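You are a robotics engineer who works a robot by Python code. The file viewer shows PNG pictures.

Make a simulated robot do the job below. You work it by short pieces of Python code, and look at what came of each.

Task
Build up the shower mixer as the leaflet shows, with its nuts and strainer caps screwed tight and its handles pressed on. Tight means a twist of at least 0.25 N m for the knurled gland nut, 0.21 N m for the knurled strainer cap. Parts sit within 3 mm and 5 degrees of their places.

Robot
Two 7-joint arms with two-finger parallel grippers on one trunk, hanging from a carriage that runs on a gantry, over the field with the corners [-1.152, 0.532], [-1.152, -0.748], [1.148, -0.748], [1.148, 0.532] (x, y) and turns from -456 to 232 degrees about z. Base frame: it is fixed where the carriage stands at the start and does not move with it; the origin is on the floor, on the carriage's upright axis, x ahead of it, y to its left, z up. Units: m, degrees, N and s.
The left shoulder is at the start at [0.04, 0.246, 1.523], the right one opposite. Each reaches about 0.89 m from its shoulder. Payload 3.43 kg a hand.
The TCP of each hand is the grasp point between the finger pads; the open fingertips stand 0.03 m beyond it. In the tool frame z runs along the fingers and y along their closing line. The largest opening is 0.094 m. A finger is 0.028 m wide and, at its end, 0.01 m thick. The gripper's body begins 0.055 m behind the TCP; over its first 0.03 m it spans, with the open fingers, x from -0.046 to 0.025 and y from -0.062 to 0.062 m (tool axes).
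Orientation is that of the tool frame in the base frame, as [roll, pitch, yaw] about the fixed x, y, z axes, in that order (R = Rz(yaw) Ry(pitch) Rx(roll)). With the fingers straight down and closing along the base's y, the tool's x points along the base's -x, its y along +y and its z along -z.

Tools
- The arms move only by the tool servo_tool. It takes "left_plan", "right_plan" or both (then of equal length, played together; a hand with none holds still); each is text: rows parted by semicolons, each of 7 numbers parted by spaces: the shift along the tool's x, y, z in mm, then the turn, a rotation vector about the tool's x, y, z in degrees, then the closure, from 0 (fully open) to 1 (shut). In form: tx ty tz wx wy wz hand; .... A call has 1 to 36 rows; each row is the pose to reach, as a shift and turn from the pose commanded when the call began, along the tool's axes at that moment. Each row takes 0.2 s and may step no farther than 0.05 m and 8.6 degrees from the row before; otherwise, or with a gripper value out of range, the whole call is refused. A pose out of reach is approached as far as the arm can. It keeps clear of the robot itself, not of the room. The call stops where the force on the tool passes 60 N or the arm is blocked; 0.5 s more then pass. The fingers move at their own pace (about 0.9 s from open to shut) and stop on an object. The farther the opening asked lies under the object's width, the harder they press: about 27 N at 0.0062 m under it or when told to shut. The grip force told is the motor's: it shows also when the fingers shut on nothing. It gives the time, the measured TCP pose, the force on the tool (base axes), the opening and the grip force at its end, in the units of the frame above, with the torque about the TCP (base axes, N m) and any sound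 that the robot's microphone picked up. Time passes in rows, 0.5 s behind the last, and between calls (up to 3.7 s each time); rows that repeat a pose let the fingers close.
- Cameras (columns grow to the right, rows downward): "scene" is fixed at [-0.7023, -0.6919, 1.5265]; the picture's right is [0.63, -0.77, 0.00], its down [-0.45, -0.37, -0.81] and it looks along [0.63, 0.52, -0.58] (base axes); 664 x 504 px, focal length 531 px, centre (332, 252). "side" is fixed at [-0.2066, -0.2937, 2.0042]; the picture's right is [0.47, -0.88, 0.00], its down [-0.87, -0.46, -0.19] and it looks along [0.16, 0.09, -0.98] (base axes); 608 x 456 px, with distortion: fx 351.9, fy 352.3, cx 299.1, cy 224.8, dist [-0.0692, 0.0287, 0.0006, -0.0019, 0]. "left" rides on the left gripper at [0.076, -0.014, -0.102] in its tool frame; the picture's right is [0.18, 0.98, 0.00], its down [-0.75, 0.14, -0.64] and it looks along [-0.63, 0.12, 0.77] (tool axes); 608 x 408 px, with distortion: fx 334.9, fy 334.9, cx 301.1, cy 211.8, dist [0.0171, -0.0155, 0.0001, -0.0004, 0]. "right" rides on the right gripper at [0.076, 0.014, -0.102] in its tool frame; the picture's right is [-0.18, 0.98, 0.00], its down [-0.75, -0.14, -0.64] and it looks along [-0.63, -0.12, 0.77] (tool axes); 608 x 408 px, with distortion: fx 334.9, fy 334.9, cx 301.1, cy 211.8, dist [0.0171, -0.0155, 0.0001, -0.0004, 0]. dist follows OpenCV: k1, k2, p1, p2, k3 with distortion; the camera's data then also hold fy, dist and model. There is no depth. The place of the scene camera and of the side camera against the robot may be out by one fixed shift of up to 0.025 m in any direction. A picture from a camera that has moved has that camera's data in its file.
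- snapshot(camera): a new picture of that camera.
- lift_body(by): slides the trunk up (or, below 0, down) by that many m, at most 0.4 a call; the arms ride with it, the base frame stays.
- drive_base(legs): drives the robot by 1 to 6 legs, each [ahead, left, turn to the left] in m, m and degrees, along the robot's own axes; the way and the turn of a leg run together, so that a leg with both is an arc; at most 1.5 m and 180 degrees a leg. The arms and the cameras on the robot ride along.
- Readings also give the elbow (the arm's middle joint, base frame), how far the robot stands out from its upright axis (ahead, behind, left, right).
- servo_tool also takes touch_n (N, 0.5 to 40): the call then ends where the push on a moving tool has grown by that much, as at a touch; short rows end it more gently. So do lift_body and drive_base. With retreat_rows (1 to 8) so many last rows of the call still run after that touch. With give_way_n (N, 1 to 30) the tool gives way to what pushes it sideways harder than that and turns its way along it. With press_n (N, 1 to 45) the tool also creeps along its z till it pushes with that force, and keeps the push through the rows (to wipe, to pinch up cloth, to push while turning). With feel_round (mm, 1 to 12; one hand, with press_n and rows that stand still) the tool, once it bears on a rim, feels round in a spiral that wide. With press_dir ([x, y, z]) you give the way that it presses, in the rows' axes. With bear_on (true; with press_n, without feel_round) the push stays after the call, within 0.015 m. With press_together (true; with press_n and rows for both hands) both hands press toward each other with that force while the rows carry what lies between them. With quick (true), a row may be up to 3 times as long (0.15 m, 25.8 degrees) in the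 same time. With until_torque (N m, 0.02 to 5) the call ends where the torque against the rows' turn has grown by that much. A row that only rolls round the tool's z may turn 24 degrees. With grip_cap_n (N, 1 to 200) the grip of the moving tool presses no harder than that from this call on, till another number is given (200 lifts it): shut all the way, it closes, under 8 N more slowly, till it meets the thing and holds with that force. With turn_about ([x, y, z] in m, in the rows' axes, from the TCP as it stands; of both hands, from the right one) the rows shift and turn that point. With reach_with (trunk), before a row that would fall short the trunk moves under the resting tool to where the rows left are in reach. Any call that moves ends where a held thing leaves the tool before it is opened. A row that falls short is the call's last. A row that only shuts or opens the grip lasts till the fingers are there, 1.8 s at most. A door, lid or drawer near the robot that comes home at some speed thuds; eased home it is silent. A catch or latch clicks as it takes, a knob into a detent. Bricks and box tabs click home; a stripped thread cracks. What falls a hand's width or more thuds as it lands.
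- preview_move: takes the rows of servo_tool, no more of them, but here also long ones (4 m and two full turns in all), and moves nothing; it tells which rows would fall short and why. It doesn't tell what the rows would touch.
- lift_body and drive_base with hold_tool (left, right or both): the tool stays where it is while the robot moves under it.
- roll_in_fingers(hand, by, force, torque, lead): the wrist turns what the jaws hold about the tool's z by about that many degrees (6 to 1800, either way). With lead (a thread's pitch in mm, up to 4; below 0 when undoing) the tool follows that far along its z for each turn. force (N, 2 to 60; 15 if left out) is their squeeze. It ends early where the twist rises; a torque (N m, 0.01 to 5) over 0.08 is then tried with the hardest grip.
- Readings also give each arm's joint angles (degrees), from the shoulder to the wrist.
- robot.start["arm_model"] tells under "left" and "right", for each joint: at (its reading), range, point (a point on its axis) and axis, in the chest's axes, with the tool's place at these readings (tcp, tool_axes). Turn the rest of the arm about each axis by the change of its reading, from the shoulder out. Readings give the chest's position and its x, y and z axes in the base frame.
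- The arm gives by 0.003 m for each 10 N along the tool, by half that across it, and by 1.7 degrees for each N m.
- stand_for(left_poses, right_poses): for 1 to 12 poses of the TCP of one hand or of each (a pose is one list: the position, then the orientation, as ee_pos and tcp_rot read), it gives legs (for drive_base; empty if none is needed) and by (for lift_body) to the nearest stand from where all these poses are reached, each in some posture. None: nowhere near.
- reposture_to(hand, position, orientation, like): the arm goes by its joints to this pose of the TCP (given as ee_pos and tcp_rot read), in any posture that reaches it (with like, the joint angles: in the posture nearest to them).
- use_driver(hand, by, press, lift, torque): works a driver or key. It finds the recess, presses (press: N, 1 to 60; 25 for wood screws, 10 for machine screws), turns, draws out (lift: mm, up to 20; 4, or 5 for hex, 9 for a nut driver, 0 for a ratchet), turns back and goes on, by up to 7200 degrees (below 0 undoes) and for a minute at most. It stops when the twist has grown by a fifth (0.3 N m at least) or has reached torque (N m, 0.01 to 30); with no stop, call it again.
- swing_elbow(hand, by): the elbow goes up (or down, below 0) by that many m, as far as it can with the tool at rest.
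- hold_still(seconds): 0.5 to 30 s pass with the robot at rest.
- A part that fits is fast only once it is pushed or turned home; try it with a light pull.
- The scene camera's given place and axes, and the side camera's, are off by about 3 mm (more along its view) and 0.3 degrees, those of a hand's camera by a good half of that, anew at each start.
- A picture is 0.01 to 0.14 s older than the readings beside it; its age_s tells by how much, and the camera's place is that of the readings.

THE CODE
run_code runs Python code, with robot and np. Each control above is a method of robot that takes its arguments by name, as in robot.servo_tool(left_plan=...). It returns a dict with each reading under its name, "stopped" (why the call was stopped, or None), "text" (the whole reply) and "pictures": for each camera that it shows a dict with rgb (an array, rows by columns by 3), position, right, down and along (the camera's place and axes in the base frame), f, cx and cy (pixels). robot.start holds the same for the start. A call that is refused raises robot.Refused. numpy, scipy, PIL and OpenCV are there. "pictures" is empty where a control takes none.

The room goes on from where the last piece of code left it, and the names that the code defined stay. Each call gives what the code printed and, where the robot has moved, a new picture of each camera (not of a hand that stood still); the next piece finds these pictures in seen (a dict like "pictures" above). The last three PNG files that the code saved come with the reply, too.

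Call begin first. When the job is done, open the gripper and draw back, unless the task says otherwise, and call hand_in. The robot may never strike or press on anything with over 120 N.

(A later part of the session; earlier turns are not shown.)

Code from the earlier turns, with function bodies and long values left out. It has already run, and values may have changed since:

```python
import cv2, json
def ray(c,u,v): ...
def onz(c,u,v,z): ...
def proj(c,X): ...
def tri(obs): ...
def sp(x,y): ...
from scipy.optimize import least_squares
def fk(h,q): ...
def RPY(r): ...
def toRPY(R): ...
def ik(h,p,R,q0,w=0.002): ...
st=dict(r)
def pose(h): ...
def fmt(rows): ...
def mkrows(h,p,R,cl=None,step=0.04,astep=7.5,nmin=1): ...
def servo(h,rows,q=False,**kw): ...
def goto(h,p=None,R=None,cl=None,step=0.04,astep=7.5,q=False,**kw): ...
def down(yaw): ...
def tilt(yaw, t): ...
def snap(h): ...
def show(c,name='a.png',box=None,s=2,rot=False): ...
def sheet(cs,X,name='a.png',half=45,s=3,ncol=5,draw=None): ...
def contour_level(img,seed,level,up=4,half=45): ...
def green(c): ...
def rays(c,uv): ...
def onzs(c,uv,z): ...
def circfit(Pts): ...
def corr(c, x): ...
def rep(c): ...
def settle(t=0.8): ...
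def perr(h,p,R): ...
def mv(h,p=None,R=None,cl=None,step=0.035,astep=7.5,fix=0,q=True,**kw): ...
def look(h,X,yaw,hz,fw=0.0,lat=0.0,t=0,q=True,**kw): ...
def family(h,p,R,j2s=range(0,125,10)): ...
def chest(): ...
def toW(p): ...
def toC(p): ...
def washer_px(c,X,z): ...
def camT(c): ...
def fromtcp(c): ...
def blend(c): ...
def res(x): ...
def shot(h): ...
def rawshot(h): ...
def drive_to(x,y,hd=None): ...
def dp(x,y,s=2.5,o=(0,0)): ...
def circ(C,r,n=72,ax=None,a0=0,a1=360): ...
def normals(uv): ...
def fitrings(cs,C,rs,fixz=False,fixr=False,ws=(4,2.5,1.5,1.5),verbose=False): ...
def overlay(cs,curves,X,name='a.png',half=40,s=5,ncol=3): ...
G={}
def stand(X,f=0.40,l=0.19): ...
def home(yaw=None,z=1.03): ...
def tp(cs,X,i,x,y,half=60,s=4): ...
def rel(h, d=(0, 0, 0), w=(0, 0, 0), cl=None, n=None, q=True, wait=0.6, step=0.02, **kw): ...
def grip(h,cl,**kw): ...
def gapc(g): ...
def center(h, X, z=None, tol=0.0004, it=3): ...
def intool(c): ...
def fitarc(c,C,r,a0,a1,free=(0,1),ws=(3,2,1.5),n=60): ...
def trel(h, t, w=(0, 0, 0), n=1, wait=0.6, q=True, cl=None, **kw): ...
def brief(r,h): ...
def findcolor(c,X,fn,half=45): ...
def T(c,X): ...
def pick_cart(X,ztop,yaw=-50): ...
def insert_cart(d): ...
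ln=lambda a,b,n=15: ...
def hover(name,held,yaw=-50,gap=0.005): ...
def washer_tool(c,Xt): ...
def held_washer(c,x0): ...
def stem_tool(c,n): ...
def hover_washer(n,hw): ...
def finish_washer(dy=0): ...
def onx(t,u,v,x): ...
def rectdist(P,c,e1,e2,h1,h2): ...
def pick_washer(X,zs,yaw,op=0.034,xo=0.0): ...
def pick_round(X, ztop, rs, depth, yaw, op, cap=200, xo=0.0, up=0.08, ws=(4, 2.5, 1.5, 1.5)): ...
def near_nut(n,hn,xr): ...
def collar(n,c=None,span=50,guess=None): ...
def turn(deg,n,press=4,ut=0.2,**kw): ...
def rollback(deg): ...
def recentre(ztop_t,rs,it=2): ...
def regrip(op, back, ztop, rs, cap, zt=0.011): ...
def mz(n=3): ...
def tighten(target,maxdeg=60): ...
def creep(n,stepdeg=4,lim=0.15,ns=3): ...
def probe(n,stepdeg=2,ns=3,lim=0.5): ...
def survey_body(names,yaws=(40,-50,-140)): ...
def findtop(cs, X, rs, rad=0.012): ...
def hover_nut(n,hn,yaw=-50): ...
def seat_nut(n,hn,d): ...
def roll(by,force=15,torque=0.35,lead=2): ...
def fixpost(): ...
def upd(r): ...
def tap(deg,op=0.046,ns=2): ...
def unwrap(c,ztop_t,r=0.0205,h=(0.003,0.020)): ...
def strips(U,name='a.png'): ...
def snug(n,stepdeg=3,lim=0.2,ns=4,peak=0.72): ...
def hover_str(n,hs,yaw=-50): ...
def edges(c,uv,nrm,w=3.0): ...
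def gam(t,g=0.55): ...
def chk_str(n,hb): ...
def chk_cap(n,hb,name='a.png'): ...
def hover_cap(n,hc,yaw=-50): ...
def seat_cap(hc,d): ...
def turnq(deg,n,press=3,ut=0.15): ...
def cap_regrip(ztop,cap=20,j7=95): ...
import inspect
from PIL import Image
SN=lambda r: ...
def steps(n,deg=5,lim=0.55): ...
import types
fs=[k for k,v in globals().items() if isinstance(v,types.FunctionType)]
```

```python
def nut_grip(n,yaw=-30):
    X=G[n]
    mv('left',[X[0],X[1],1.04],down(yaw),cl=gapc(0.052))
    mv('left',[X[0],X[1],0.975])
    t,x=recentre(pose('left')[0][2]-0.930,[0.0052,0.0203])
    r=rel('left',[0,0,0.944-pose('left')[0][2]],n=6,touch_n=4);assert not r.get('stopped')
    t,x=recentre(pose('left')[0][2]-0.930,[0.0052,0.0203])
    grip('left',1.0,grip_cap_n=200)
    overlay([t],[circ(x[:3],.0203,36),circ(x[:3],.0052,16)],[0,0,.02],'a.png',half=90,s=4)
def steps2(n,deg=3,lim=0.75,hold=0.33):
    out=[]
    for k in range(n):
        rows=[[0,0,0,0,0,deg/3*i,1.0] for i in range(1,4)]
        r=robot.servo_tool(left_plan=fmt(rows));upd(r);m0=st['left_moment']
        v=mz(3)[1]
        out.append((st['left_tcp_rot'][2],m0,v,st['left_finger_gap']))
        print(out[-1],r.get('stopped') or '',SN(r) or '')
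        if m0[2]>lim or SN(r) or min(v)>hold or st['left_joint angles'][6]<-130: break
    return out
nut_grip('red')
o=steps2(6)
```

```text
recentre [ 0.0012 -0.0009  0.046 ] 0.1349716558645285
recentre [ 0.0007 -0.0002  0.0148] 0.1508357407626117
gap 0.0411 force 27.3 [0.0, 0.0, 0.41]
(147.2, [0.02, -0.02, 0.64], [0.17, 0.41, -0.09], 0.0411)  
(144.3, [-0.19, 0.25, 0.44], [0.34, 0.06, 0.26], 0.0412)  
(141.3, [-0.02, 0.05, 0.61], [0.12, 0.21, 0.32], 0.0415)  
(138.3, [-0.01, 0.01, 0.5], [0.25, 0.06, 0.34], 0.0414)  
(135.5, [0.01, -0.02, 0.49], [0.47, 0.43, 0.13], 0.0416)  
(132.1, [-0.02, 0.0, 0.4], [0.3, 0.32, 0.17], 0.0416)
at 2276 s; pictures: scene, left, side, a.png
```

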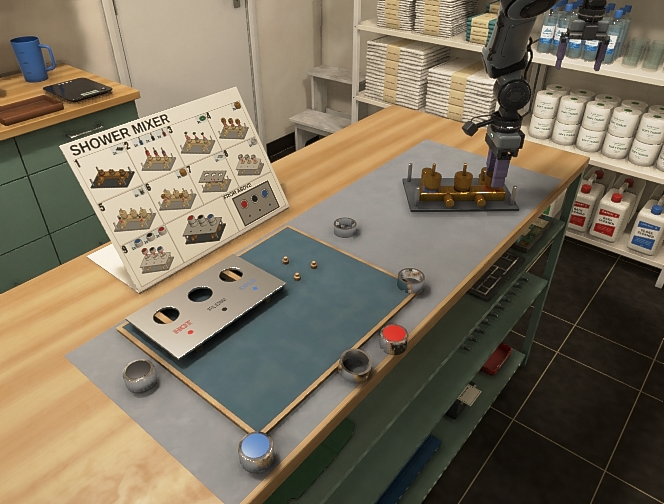

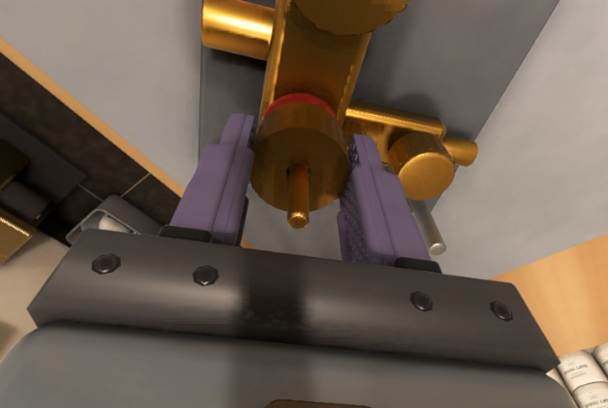

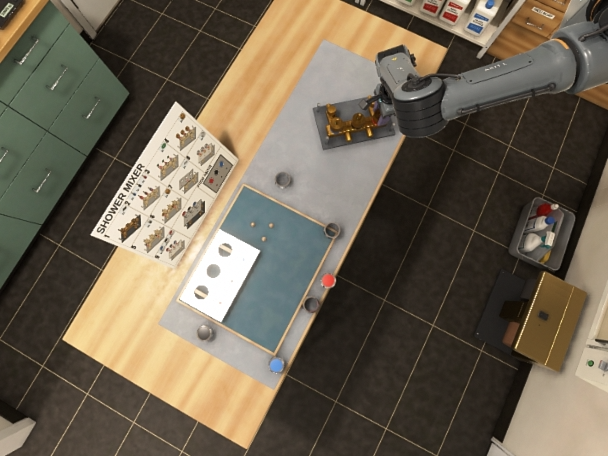

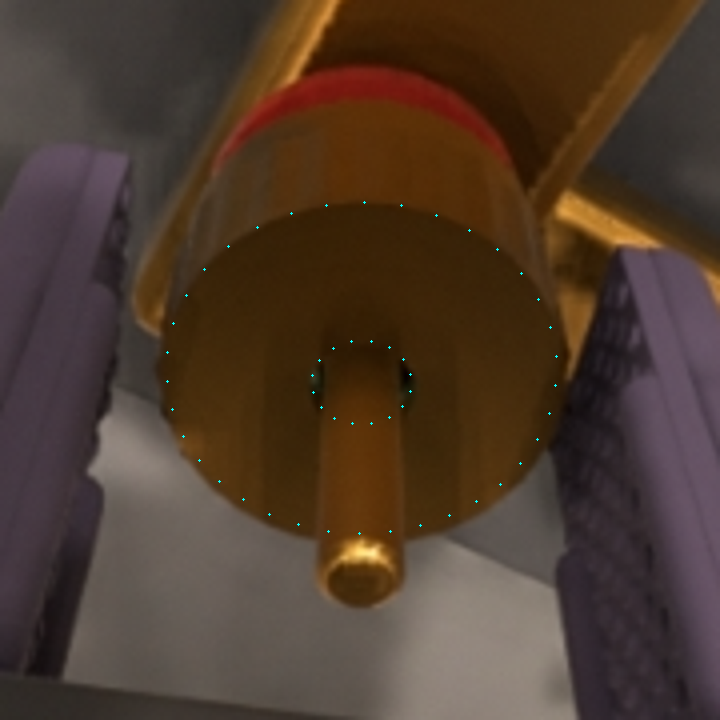

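```python
def nut_release():
    servo('left',[[0]*6+[gapc(0.052)]]*2,True);settle(0.5)
    rel('left',[0,0,0.04],n=4);rel('left',[0,0,1.04-pose('left')[0][2]]);fixpost()
nut_release()
for n in ('black','blue'):
    stand(G[n]);nut_grip(n);o=steps2(6);nut_release()
```

```text
at [0.5889, -0.6102, 89.9]
recentre [ 0.0002 -0.0012  0.0443] 0.20916026901343704
recentre [ 0.001  -0.0013  0.0133] 0.20943477298488486
gap 0.0406 force 26.3 [-0.12, -0.24, 0.27]
(147.2, [0.03, -0.01, 0.14], [0.17, 0.13, 0.1], 0.0404)  
(144.0, [0.0, 0.01, 0.09], [0.05, -0.01, 0.02], 0.0397)  
(140.8, [-0.03, -0.01, 0.04], [-0.07, -0.05, -0.06], 0.0387)  
(138.1, [-0.01, 0.28, 0.26], [0.26, 0.34, 0.04], 0.0388)  
(135.3, [0.17, -0.24, 0.67], [0.22, 0.4, 0.2], 0.0388)  
(132.4, [0.09, -0.17, 0.84], [0.23, 0.37, 0.1], 0.0386)  
at [0.5362, -0.5519, 89.9]
recentre [-0.     -0.0004  0.0453] 0.11167399471254062
recentre [-0.0001 -0.0004  0.0141] 0.16404183349447193
gap 0.0400 force 26.3 [0.15, -0.23, 0.24]
(147.3, [0.13, -0.1, 0.67], [0.31, 0.29, -0.03], 0.04)  
(144.1, [-0.2, 0.35, 0.3], [0.29, 0.09, 0.16], 0.0402)  
(141.5, [0.04, -0.01, 0.7], [0.38, 0.17, 0.27], 0.0405)  
(138.3, [-0.15, 0.32, 0.28], [0.3, 0.04, 0.21], 0.0404)  
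(135.2, [-0.01, -0.03, 0.69], [0.29, 0.4, 0.07], 0.0409)  
(132.4, [-0.04, 0.08, 0.69], [0.3, 0.28, 0.08], 0.0409)
at 2346 s; pictures: scene, right, left, side, a.png
```

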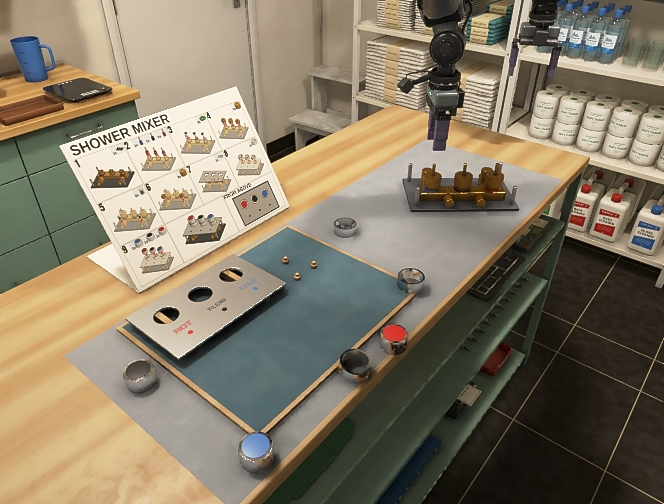

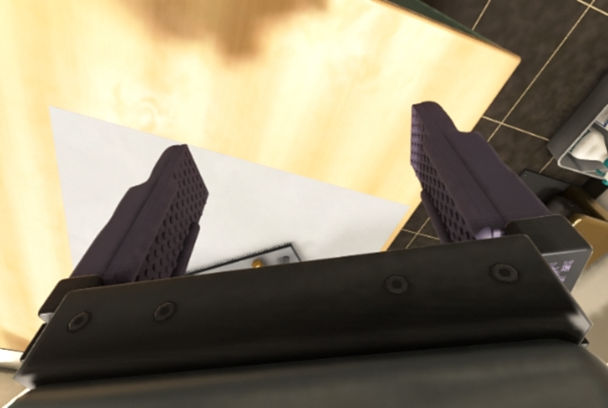

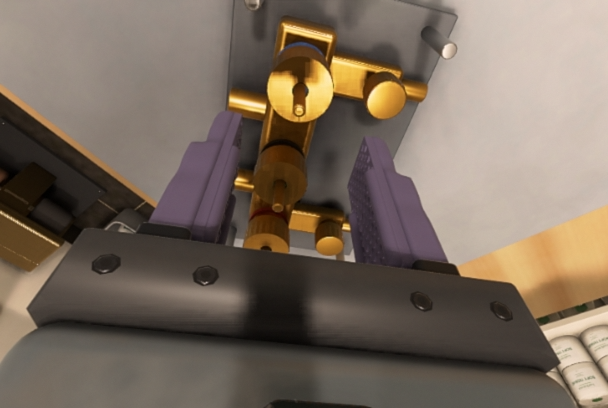

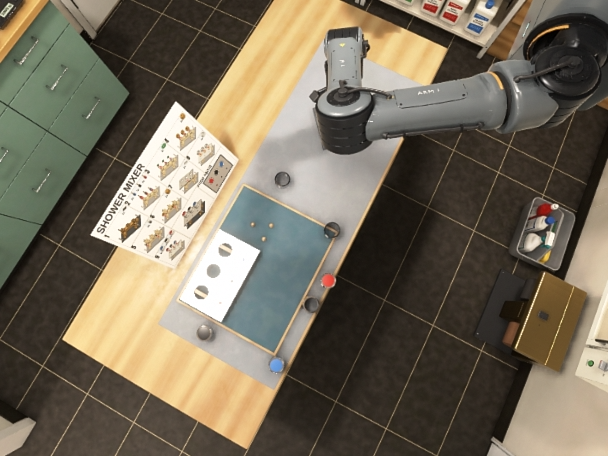

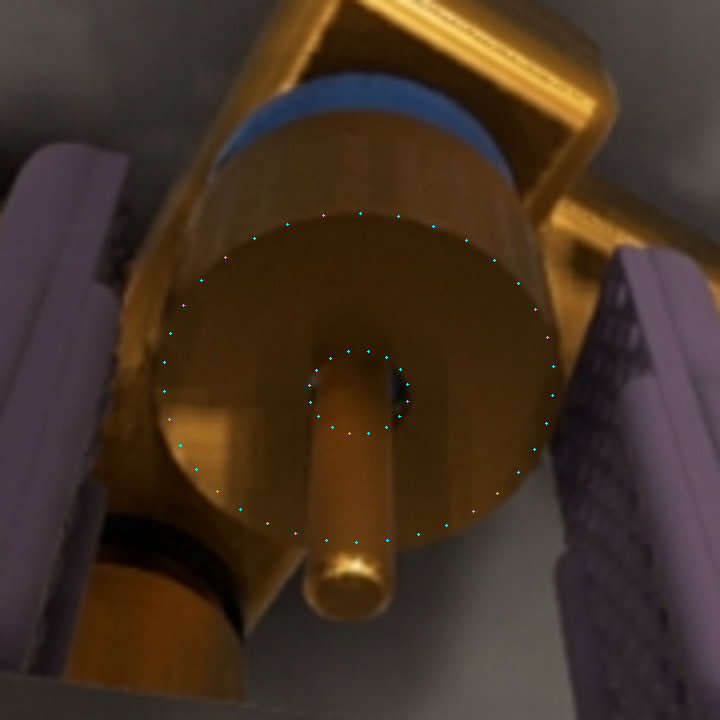

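```python
home(-50,1.08)
grip('left',0.0)
Pc=np.array([-0.262,-0.055,0.888])
stand(Pc+[0,-0.04,0]);fixpost()
pcs=[]
for yaw,fw in ((-90,-0.02),(-180,0.0),(0,0.0),(90,0.0)):
    pcs.append(look('left',Pc,yaw,0.19,fw=fw-0.04))
    fixpost();print(st['left_joint angles'])
    if yaw==-180: mv('left',None,down(-90))
im=np.vstack([np.hstack([pcs[0]['rgb'],pcs[1]['rgb']]),np.hstack([pcs[2]['rgb'],pcs[3]['rgb']])])
Image.fromarray(im).save('a.png')
```

```text
gap 0.0941 force 0.0 [-0.03, -0.21, 0.1]
at [-0.0683, -0.496, 90.2]
[87.0, 39.7, -115.9, 114.2, -64.9, -13.2, -17.7]
[95.1, 38.7, -125.0, 104.3, -58.1, -3.6, -116.6]
[80.1, 31.7, -103.3, 99.4, -73.3, -11.3, 67.3]
[79.4, 35.2, -100.3, 92.3, -73.8, -9.1, 146.3]
at 2372 s; pictures: scene, right, left, side, a.png
```

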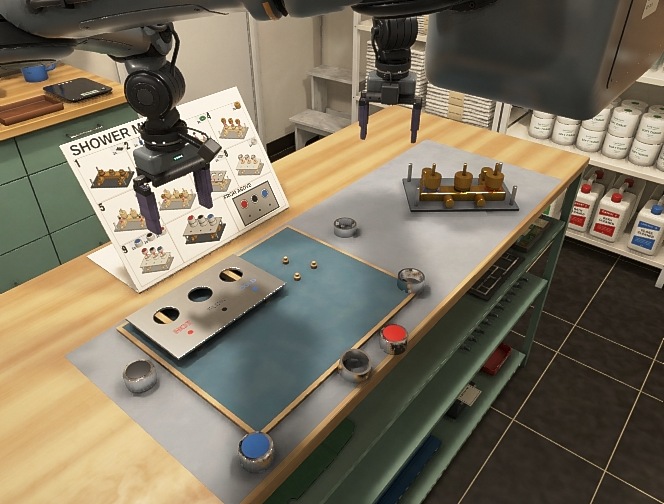

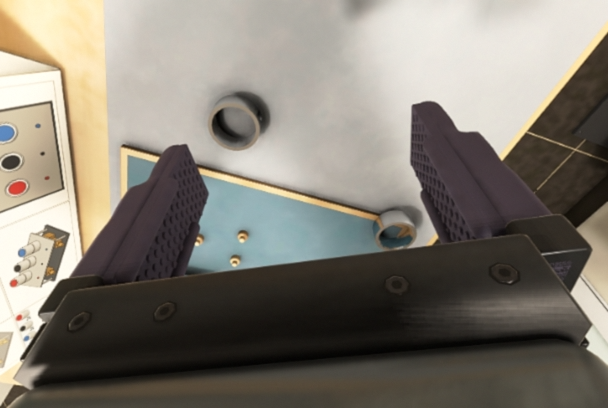

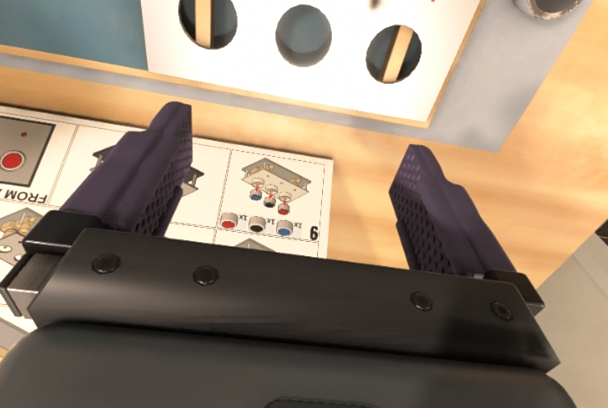

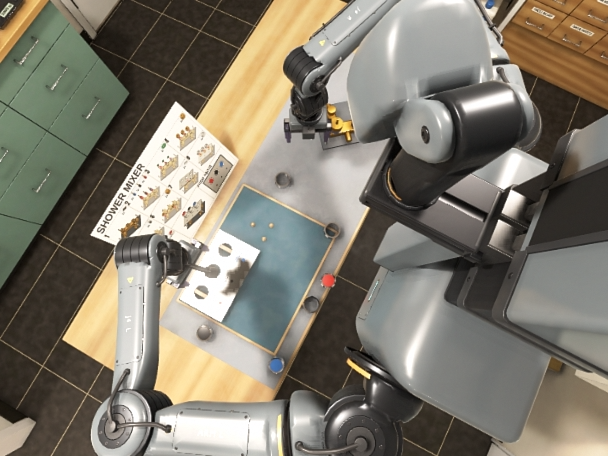

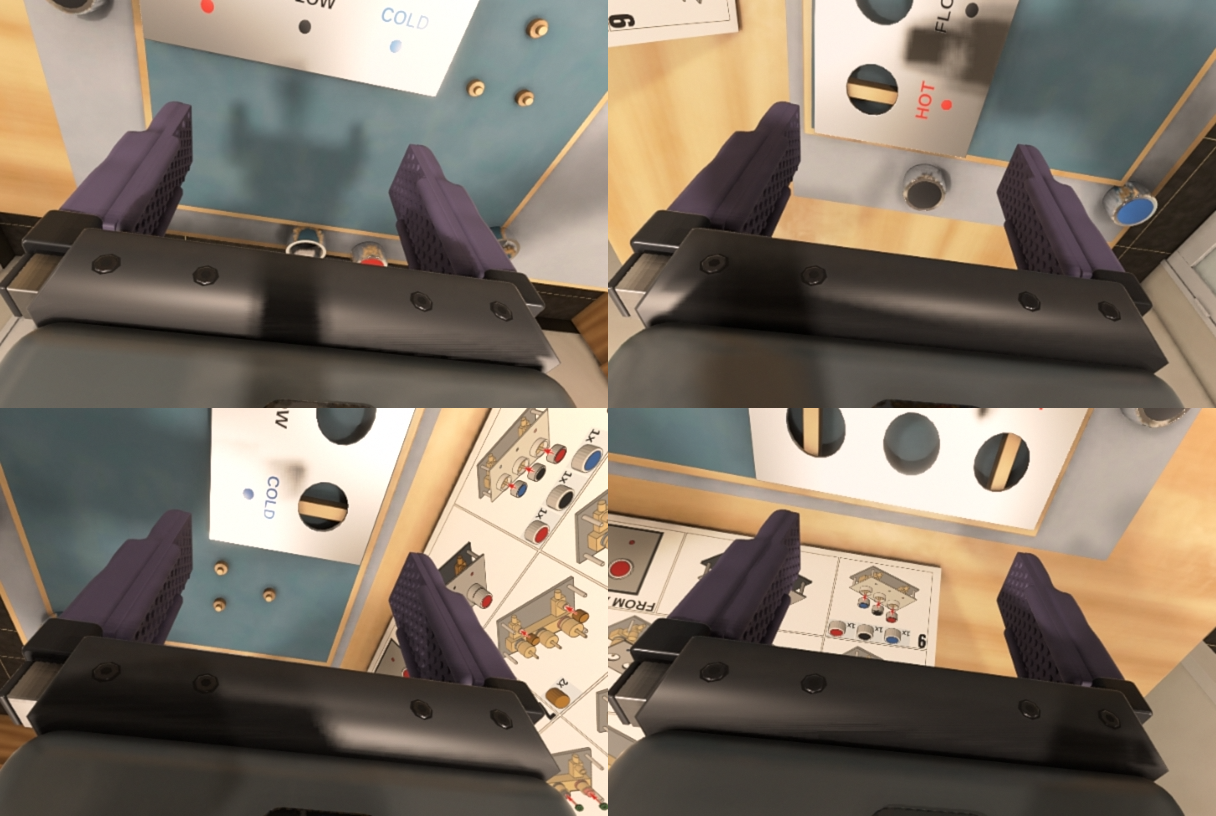

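```python
pc2=[]
pc2.append(look('left',Pc,90,0.17,fw=0.07))
pc2.append(look('left',Pc+[0,0,0],90,0.07,fw=0.20,t=20))
mv('left',Pc+[0,-0.07,0.17],down(90))
pc2.append(look('left',Pc,0,0.19,fw=0.05));fixpost()
pc2.append(look('left',Pc,-90,0.17,fw=0.06));fixpost()
im=np.vstack([np.hstack([pc2[0]['rgb'],pc2[1]['rgb']]),np.hstack([pc2[2]['rgb'],pc2[3]['rgb']])])
Image.fromarray(im).save('a.png')
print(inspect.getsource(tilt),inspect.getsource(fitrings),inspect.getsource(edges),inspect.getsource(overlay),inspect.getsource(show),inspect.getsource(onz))
```

```text
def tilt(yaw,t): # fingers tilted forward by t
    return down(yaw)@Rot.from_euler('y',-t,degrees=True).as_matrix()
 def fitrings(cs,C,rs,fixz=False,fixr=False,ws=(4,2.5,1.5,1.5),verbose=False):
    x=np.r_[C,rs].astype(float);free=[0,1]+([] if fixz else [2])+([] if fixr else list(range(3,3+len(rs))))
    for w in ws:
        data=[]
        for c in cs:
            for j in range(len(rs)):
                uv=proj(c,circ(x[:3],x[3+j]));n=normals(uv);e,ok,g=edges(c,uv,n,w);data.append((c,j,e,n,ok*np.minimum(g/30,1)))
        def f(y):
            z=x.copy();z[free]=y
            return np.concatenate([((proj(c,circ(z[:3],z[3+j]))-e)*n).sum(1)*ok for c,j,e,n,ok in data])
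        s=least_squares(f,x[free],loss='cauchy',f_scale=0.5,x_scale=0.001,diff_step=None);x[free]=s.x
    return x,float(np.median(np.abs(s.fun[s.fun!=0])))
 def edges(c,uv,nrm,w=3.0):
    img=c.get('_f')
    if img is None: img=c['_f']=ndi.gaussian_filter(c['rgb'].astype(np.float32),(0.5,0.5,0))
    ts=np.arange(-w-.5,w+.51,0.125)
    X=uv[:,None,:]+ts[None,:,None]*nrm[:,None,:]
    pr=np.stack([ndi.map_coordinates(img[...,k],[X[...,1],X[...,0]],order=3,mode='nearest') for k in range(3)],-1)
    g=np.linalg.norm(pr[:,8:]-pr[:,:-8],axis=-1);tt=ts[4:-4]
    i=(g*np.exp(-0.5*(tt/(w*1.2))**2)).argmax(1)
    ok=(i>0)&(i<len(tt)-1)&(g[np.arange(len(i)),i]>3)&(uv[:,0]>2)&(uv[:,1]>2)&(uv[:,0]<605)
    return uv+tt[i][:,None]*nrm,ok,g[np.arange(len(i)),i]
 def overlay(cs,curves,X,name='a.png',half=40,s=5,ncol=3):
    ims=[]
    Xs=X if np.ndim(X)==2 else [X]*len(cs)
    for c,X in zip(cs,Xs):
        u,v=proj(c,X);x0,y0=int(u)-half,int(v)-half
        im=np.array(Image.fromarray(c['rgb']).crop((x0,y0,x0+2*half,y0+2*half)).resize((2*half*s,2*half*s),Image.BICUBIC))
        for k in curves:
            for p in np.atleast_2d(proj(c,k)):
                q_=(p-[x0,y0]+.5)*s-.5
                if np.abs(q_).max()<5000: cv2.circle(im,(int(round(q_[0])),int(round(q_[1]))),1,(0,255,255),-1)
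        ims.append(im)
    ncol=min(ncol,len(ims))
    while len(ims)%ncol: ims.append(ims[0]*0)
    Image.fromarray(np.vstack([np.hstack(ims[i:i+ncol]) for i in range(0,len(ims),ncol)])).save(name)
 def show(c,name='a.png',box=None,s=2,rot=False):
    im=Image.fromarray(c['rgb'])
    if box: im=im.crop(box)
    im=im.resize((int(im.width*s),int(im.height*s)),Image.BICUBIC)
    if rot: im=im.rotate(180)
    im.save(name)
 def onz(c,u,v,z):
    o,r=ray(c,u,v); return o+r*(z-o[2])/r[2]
at 2386 s; pictures: scene, left, side, a.png
```

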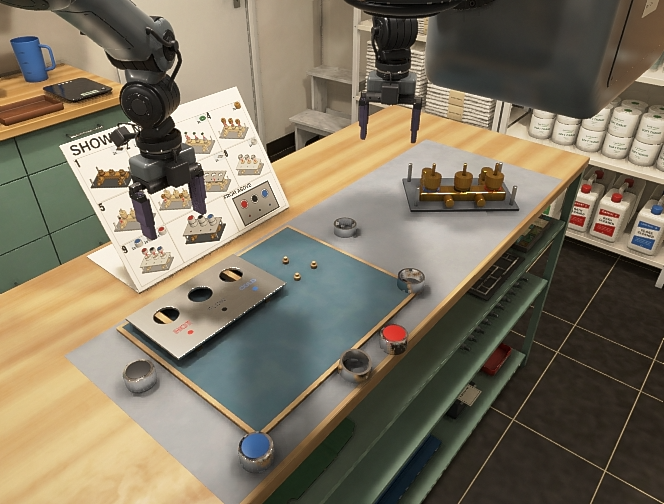

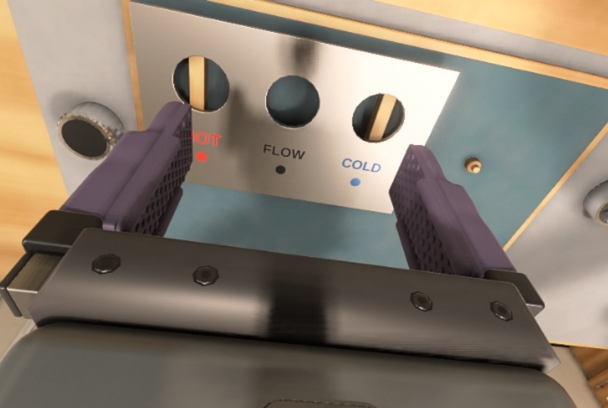

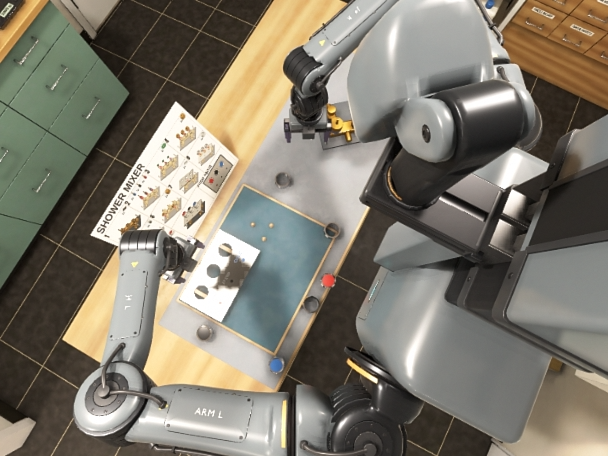

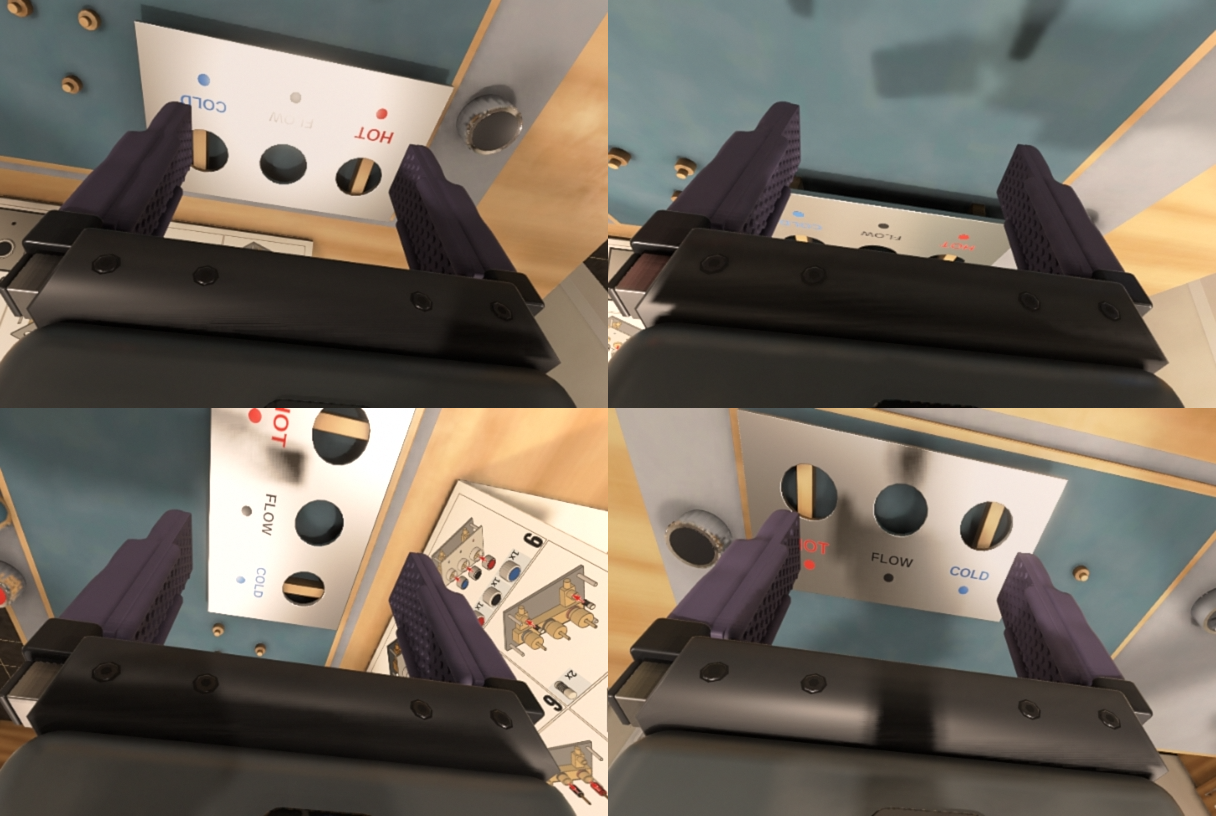

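```python
MO=np.zeros((408,608),np.uint8)
cv2.fillPoly(MO,[np.array([(0,262),(20,238),(30,206),(66,203),(122,126),(148,124),(165,96),(197,98),(197,165),(170,232),(392,252),(384,180),(407,138),(434,143),(446,178),(470,182),(515,268),(545,272),(608,300),(608,408),(0,408)])],1)
def plate_curves(x):
    cx,cy,z,a,rh,pit,L1,L2,ya,yb=x
    ex=np.array([np.cos(a),np.sin(a),0]);ey=np.array([-ex[1],ex[0],0]);C=np.array([cx,cy,z])
    cur=[circ(C+k*pit*ex,rh,48) for k in (-1,0,1)]
    s=np.linspace(0.04,0.96,40)[:,None]
    P4=[C-L1*ex+ya*ey,C+L2*ex+ya*ey,C+L2*ex-yb*ey,C-L1*ex-yb*ey]
    cur+=[P4[i]*(1-s)+P4[(i+1)%4]*s for i in range(4)]
    return cur
def nrm2(uv,closed):
    t=np.roll(uv,-1,0)-np.roll(uv,1,0) if closed else np.gradient(uv,axis=0)
    t/=np.linalg.norm(t,axis=1)[:,None];return np.c_[t[:,1],-t[:,0]]
def fitmodel(cs,fn,x0,free,mask=None,ws=(8,5,3,2,1.5),nclosed=3,xs=None):
    x=np.array(x0,float)
    for w_ in ws:
        data=[]
        cur=fn(x)
        for ic,c in enumerate(cs):
            for j,k in enumerate(cur):
                uv=proj(c,k);n=nrm2(uv,j<nclosed);e,ok,g=edges(c,np.clip(uv,-5,620),n,w_)
                ins=(uv[:,0]>3)&(uv[:,0]<604)&(uv[:,1]>3)&(uv[:,1]<404)
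                if mask is not None: ins&=mask[np.clip(uv[:,1].astype(int),0,407),np.clip(uv[:,0].astype(int),0,607)]==0
                wt=ok*ins*np.minimum(g/30,1)
                if wt.sum()>0: data.append((ic,j,e,n,wt))
        def f(y):
            z=x.copy();z[free]=y;cur=fn(z)
            return np.concatenate([np.nan_to_num(((proj(cs[ic],cur[j])-e)*n).sum(1)*wt) for ic,j,e,n,wt in data])
        s=least_squares(f,x[free],loss='cauchy',f_scale=0.5,x_scale=0.001);x[free]=s.x
    return x,float(np.median(np.abs(s.fun[s.fun!=0])))
print(onz(pc2[0],283,164,0.888),onz(pc2[3],292,101,0.888))
C0=(onz(pc2[0],283,164,0.888)+onz(pc2[3],292,101,0.888))/2
print([onz(pc2[0],*p_,0.888)-C0 for p_ in ((135,21),(452,86))],onz(pc2[3],459,72,.888)-C0)
views=[pc2[0],pc2[2],pc2[3]]+pcs
xp,e=fitmodel(views,plate_curves,[C0[0],C0[1],0.888,0,0.0215,0.075,0.125,0.125,0.045,0.097],list(range(10)),MO);print(xp,e)
ims=[]
for c in views[:4]:
    im=cv2.resize(c['rgb'][:280],None,fx=1.5,fy=1.5,interpolation=cv2.INTER_CUBIC)
    for k in plate_curves(xp):
        for p_ in proj(c,k):
            if np.abs(p_).max()<2000: cv2.circle(im,tuple(np.round((p_+.5)*1.5-.5).astype(int).tolist()),1,(255,0,255),-1)
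    ims.append(im)
Image.fromarray(np.vstack([np.hstack(ims[:2]),np.hstack(ims[2:])])).save('a.png')
c=pc2[1];im=(np.clip(c['rgb'][150:280,150:450]/255.,0,1)**0.45*255).astype(np.uint8);Image.fromarray(im).resize((1500,650),Image.BICUBIC).rotate(180).save('b.png')
```

```text
[-0.2627 -0.0301  0.888 ] [-0.2627 -0.0265  0.888 ]
[array([ 0.1234, -0.1003,  0.    ]), array([-0.1232, -0.1006,  0.    ])] [0.1249 0.0498 0.    ]
[-0.2621 -0.028   0.887   0.0003  0.0225  0.0749  0.1248  0.125   0.0498  0.0998] 0.24407536471971947
at 2386 s; pictures: a.png, b.png
```

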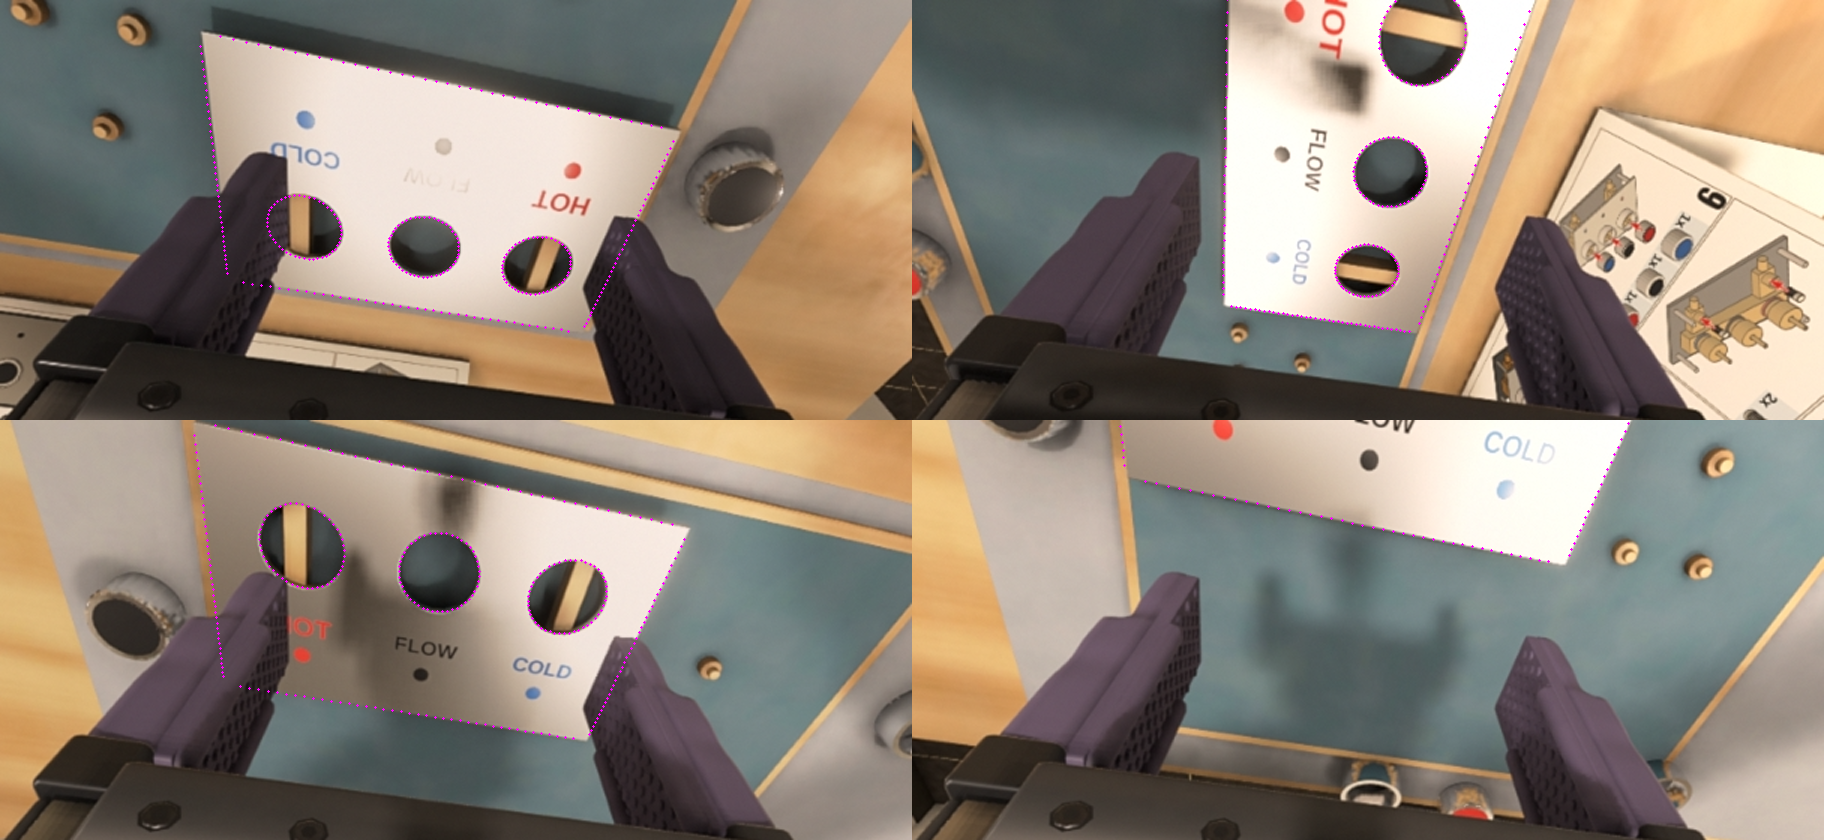

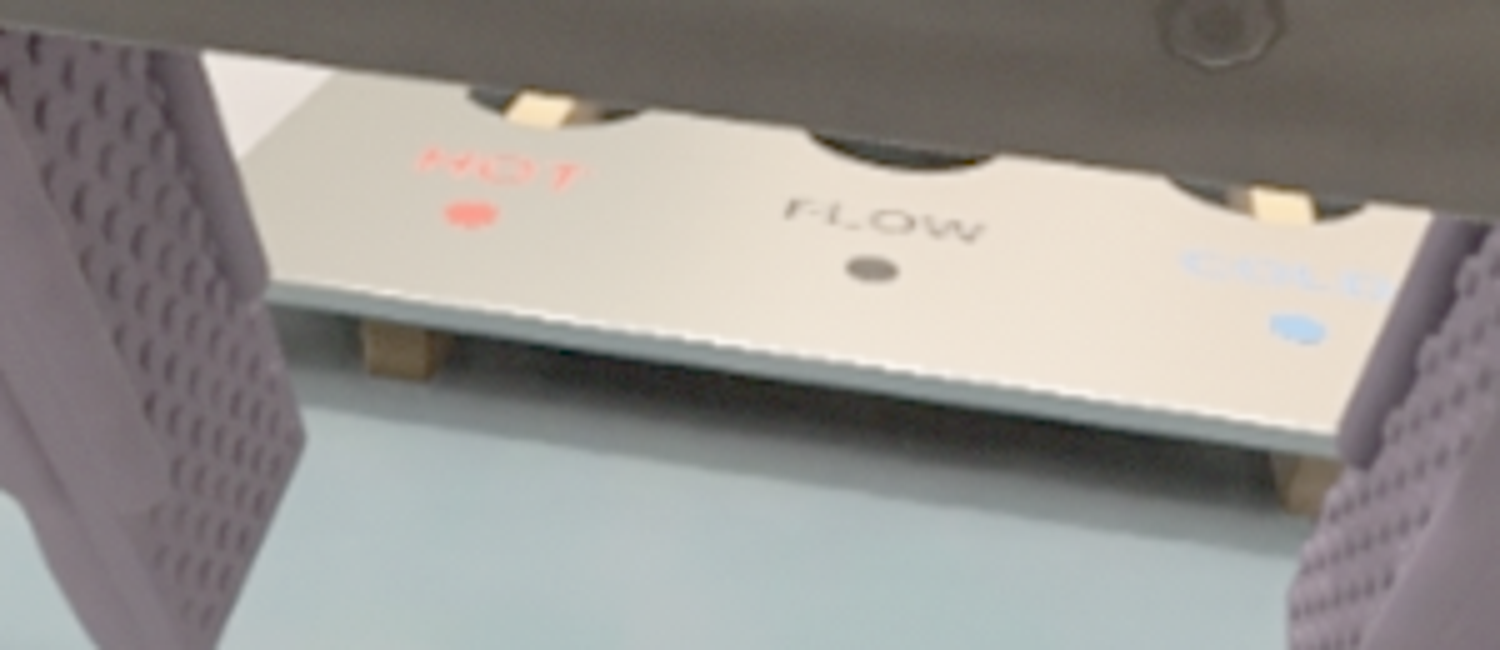

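```python
PX=xp.copy()
gp=np.array([PX[0],PX[1]-0.0588,0.0])
mv('left',gp+[0,0,1.04],down(-135));mv('left',gp+[0,0,1.0],down(-180));fixpost()
mv('left',gp+[0,0,0.945],down(-180))
def plate_t(x):
    # plate in tool frame: centre hole (cx,cy,z), angle; label side toward +y
    return plate_curves([x[0],x[1],x[2],x[3],0.0225,0.075,0.125,0.125,0.100,0.050])
def drawm(c,curves,name,s=2.5,rows=300,g=1.0):
    im=(np.clip(c['rgb'][:rows]/255.,0,1)**g*255).astype(np.uint8)
    im=cv2.resize(im,None,fx=s,fy=s,interpolation=cv2.INTER_CUBIC)
    for k in curves:
        for p_ in np.atleast_2d(proj(c,k)):
            if np.abs(p_).max()<2000: cv2.circle(im,tuple(np.round((p_+.5)*s-.5).astype(int).tolist()),1,(255,0,255),-1)
    Image.fromarray(im).save(name)
c=shot('left');t=intool(c);X0=T(c,PX[:3]);print(X0)
xt,e=fitmodel([t],plate_t,[*X0,0],[0,1,3],MO,ws=(5,3,2,1.5));print(xt,e)
drawm(t,plate_t(xt),'a.png');brief(st,'left')
```

```text
[ 0.     -0.0596  0.0584]
[-0.0009 -0.06    0.0584  0.001 ] 0.15743878613213463
left pos [-0.2618 -0.0874  0.9461] rot [-179.9, 0.2, 0.2] F [0.8, -0.7, -0.3] M [0.0, -0.01, -0.02] gap 0.0941 g 0.0 q [  78   29 -126   94  -48  -13 -117]
  >> stops so far: 1
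at 2393 s; pictures: scene, left, side, a.png
```

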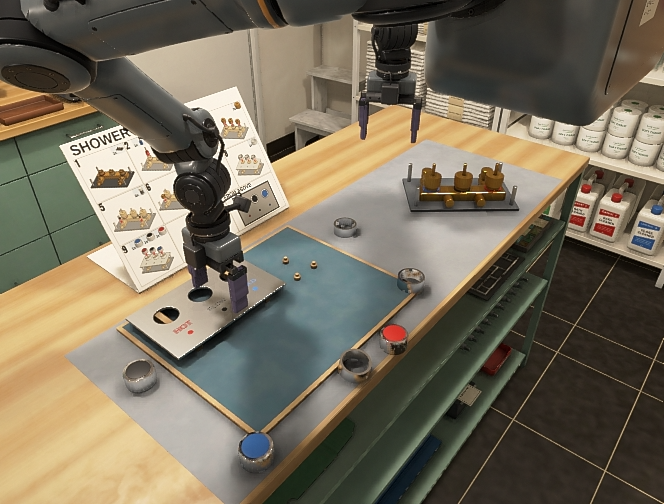

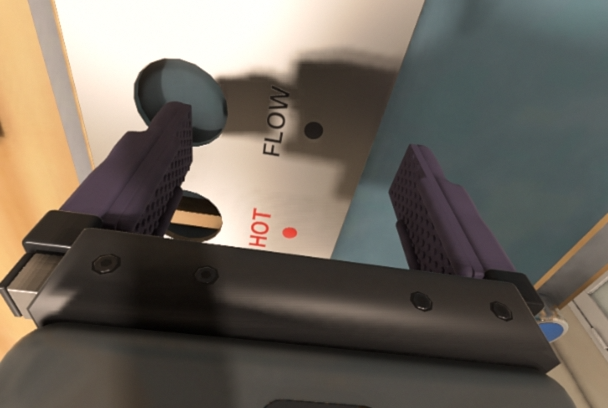

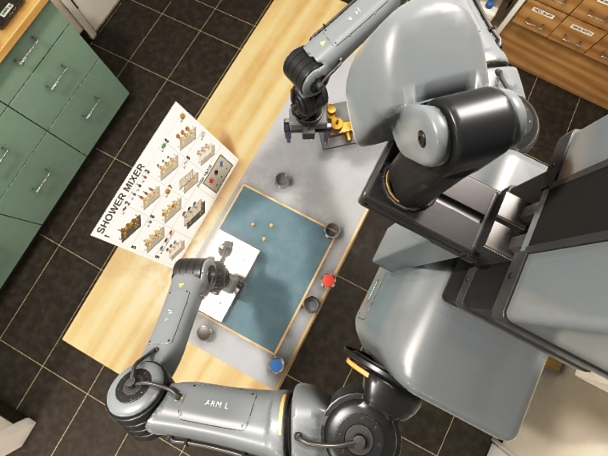

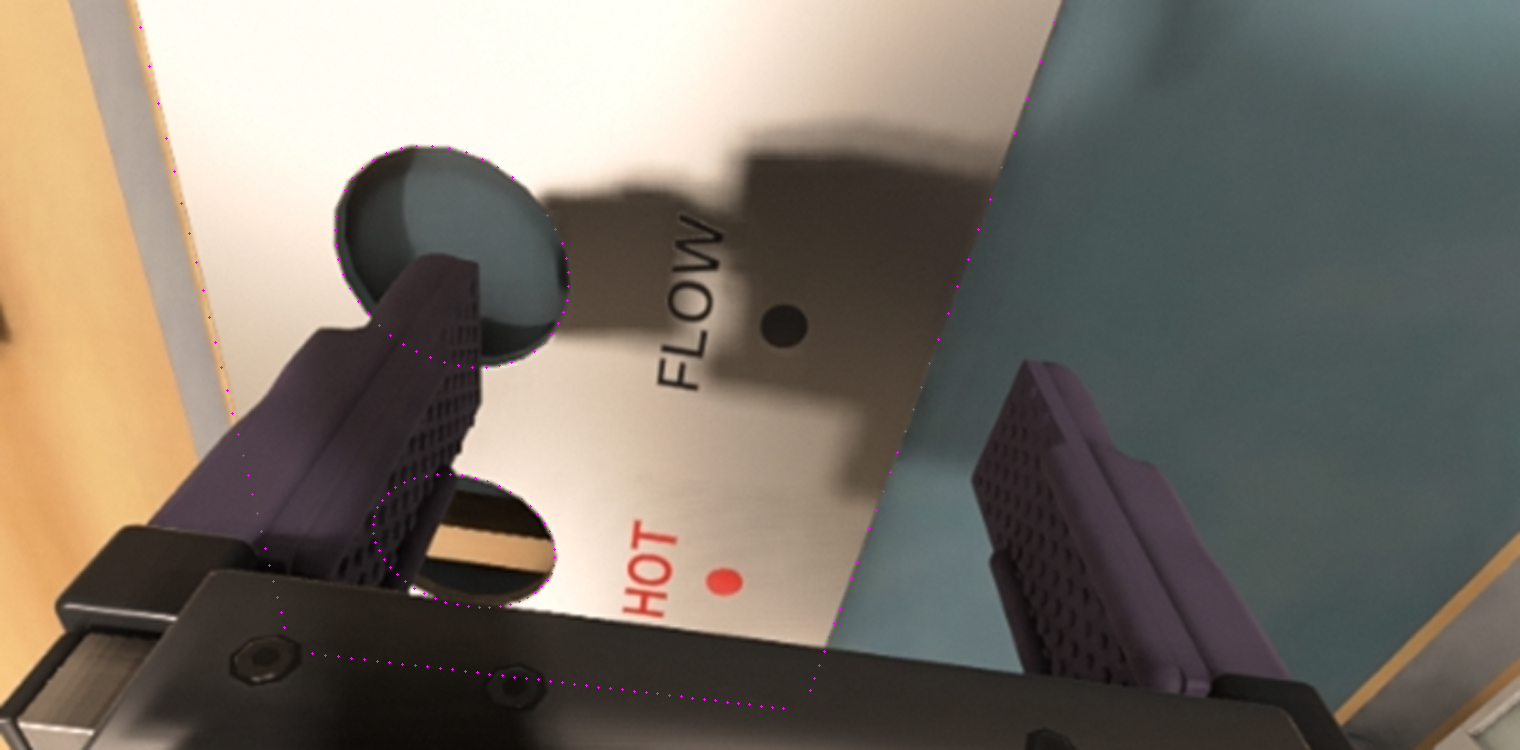

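```python
trel('left',[-0.9,-0.4,0])
r=rel('left',[0,0,0.905-pose('left')[0][2]],n=8,touch_n=3);assert not r.get('stopped')
c=shot('left');t=intool(c);X0=T(c,PX[:3])
xt,e=fitmodel([t],plate_t,[*X0,0],[0,1,3],MO,ws=(5,3,2,1.5));print(X0,xt,e)
grip('left',1.0,grip_cap_n=200);brief(st,'left')
rel('left',[0,0,0.008],n=4);settle(1.0);brief(st,'left');print(st['left_mean force'])
c=shot('left');t=intool(c)
MP=np.maximum(MO,0).copy();MP=cv2.dilate(MP,np.ones((3,31),np.uint8))
xh,e=fitmodel([t],plate_t,xt,[0,1,3],MP,ws=(5,3,2,1.5));print(xh,e)
drawm(t,plate_t(xh),'a.png')
```

```text
[ 0.0003 -0.0582  0.0179] [-0.0006 -0.059   0.0179 -0.0022] 0.09158678532469904
gap 0.0813 force 26.4 [0.27, 0.1, 0.74]
left pos [-0.2633 -0.0861  0.9058] rot [-179.9, 0.2, 0.1] F [0.7, -0.2, 0.7] M [-0.12, -0.07, -0.02] gap 0.0813 g 26.4 q [  71   28 -124   86  -46  -14 -122]
  >> stops so far: 1
left pos [-0.2613 -0.0859  0.913 ] rot [-180.0, 0.2, 0.2] F [0.3, -0.3, -2.2] M [-0.04, -0.02, -0.02] gap 0.0813 g 26.9 q [  72   28 -124   87  -47  -14 -122]
  >> stops so far: 1
[0.11, -0.02, -1.78]
[-0.0003 -0.0598  0.0179  0.0014] 0.11160679965643996
at 2401 s; pictures: scene, left, side, a.png
```

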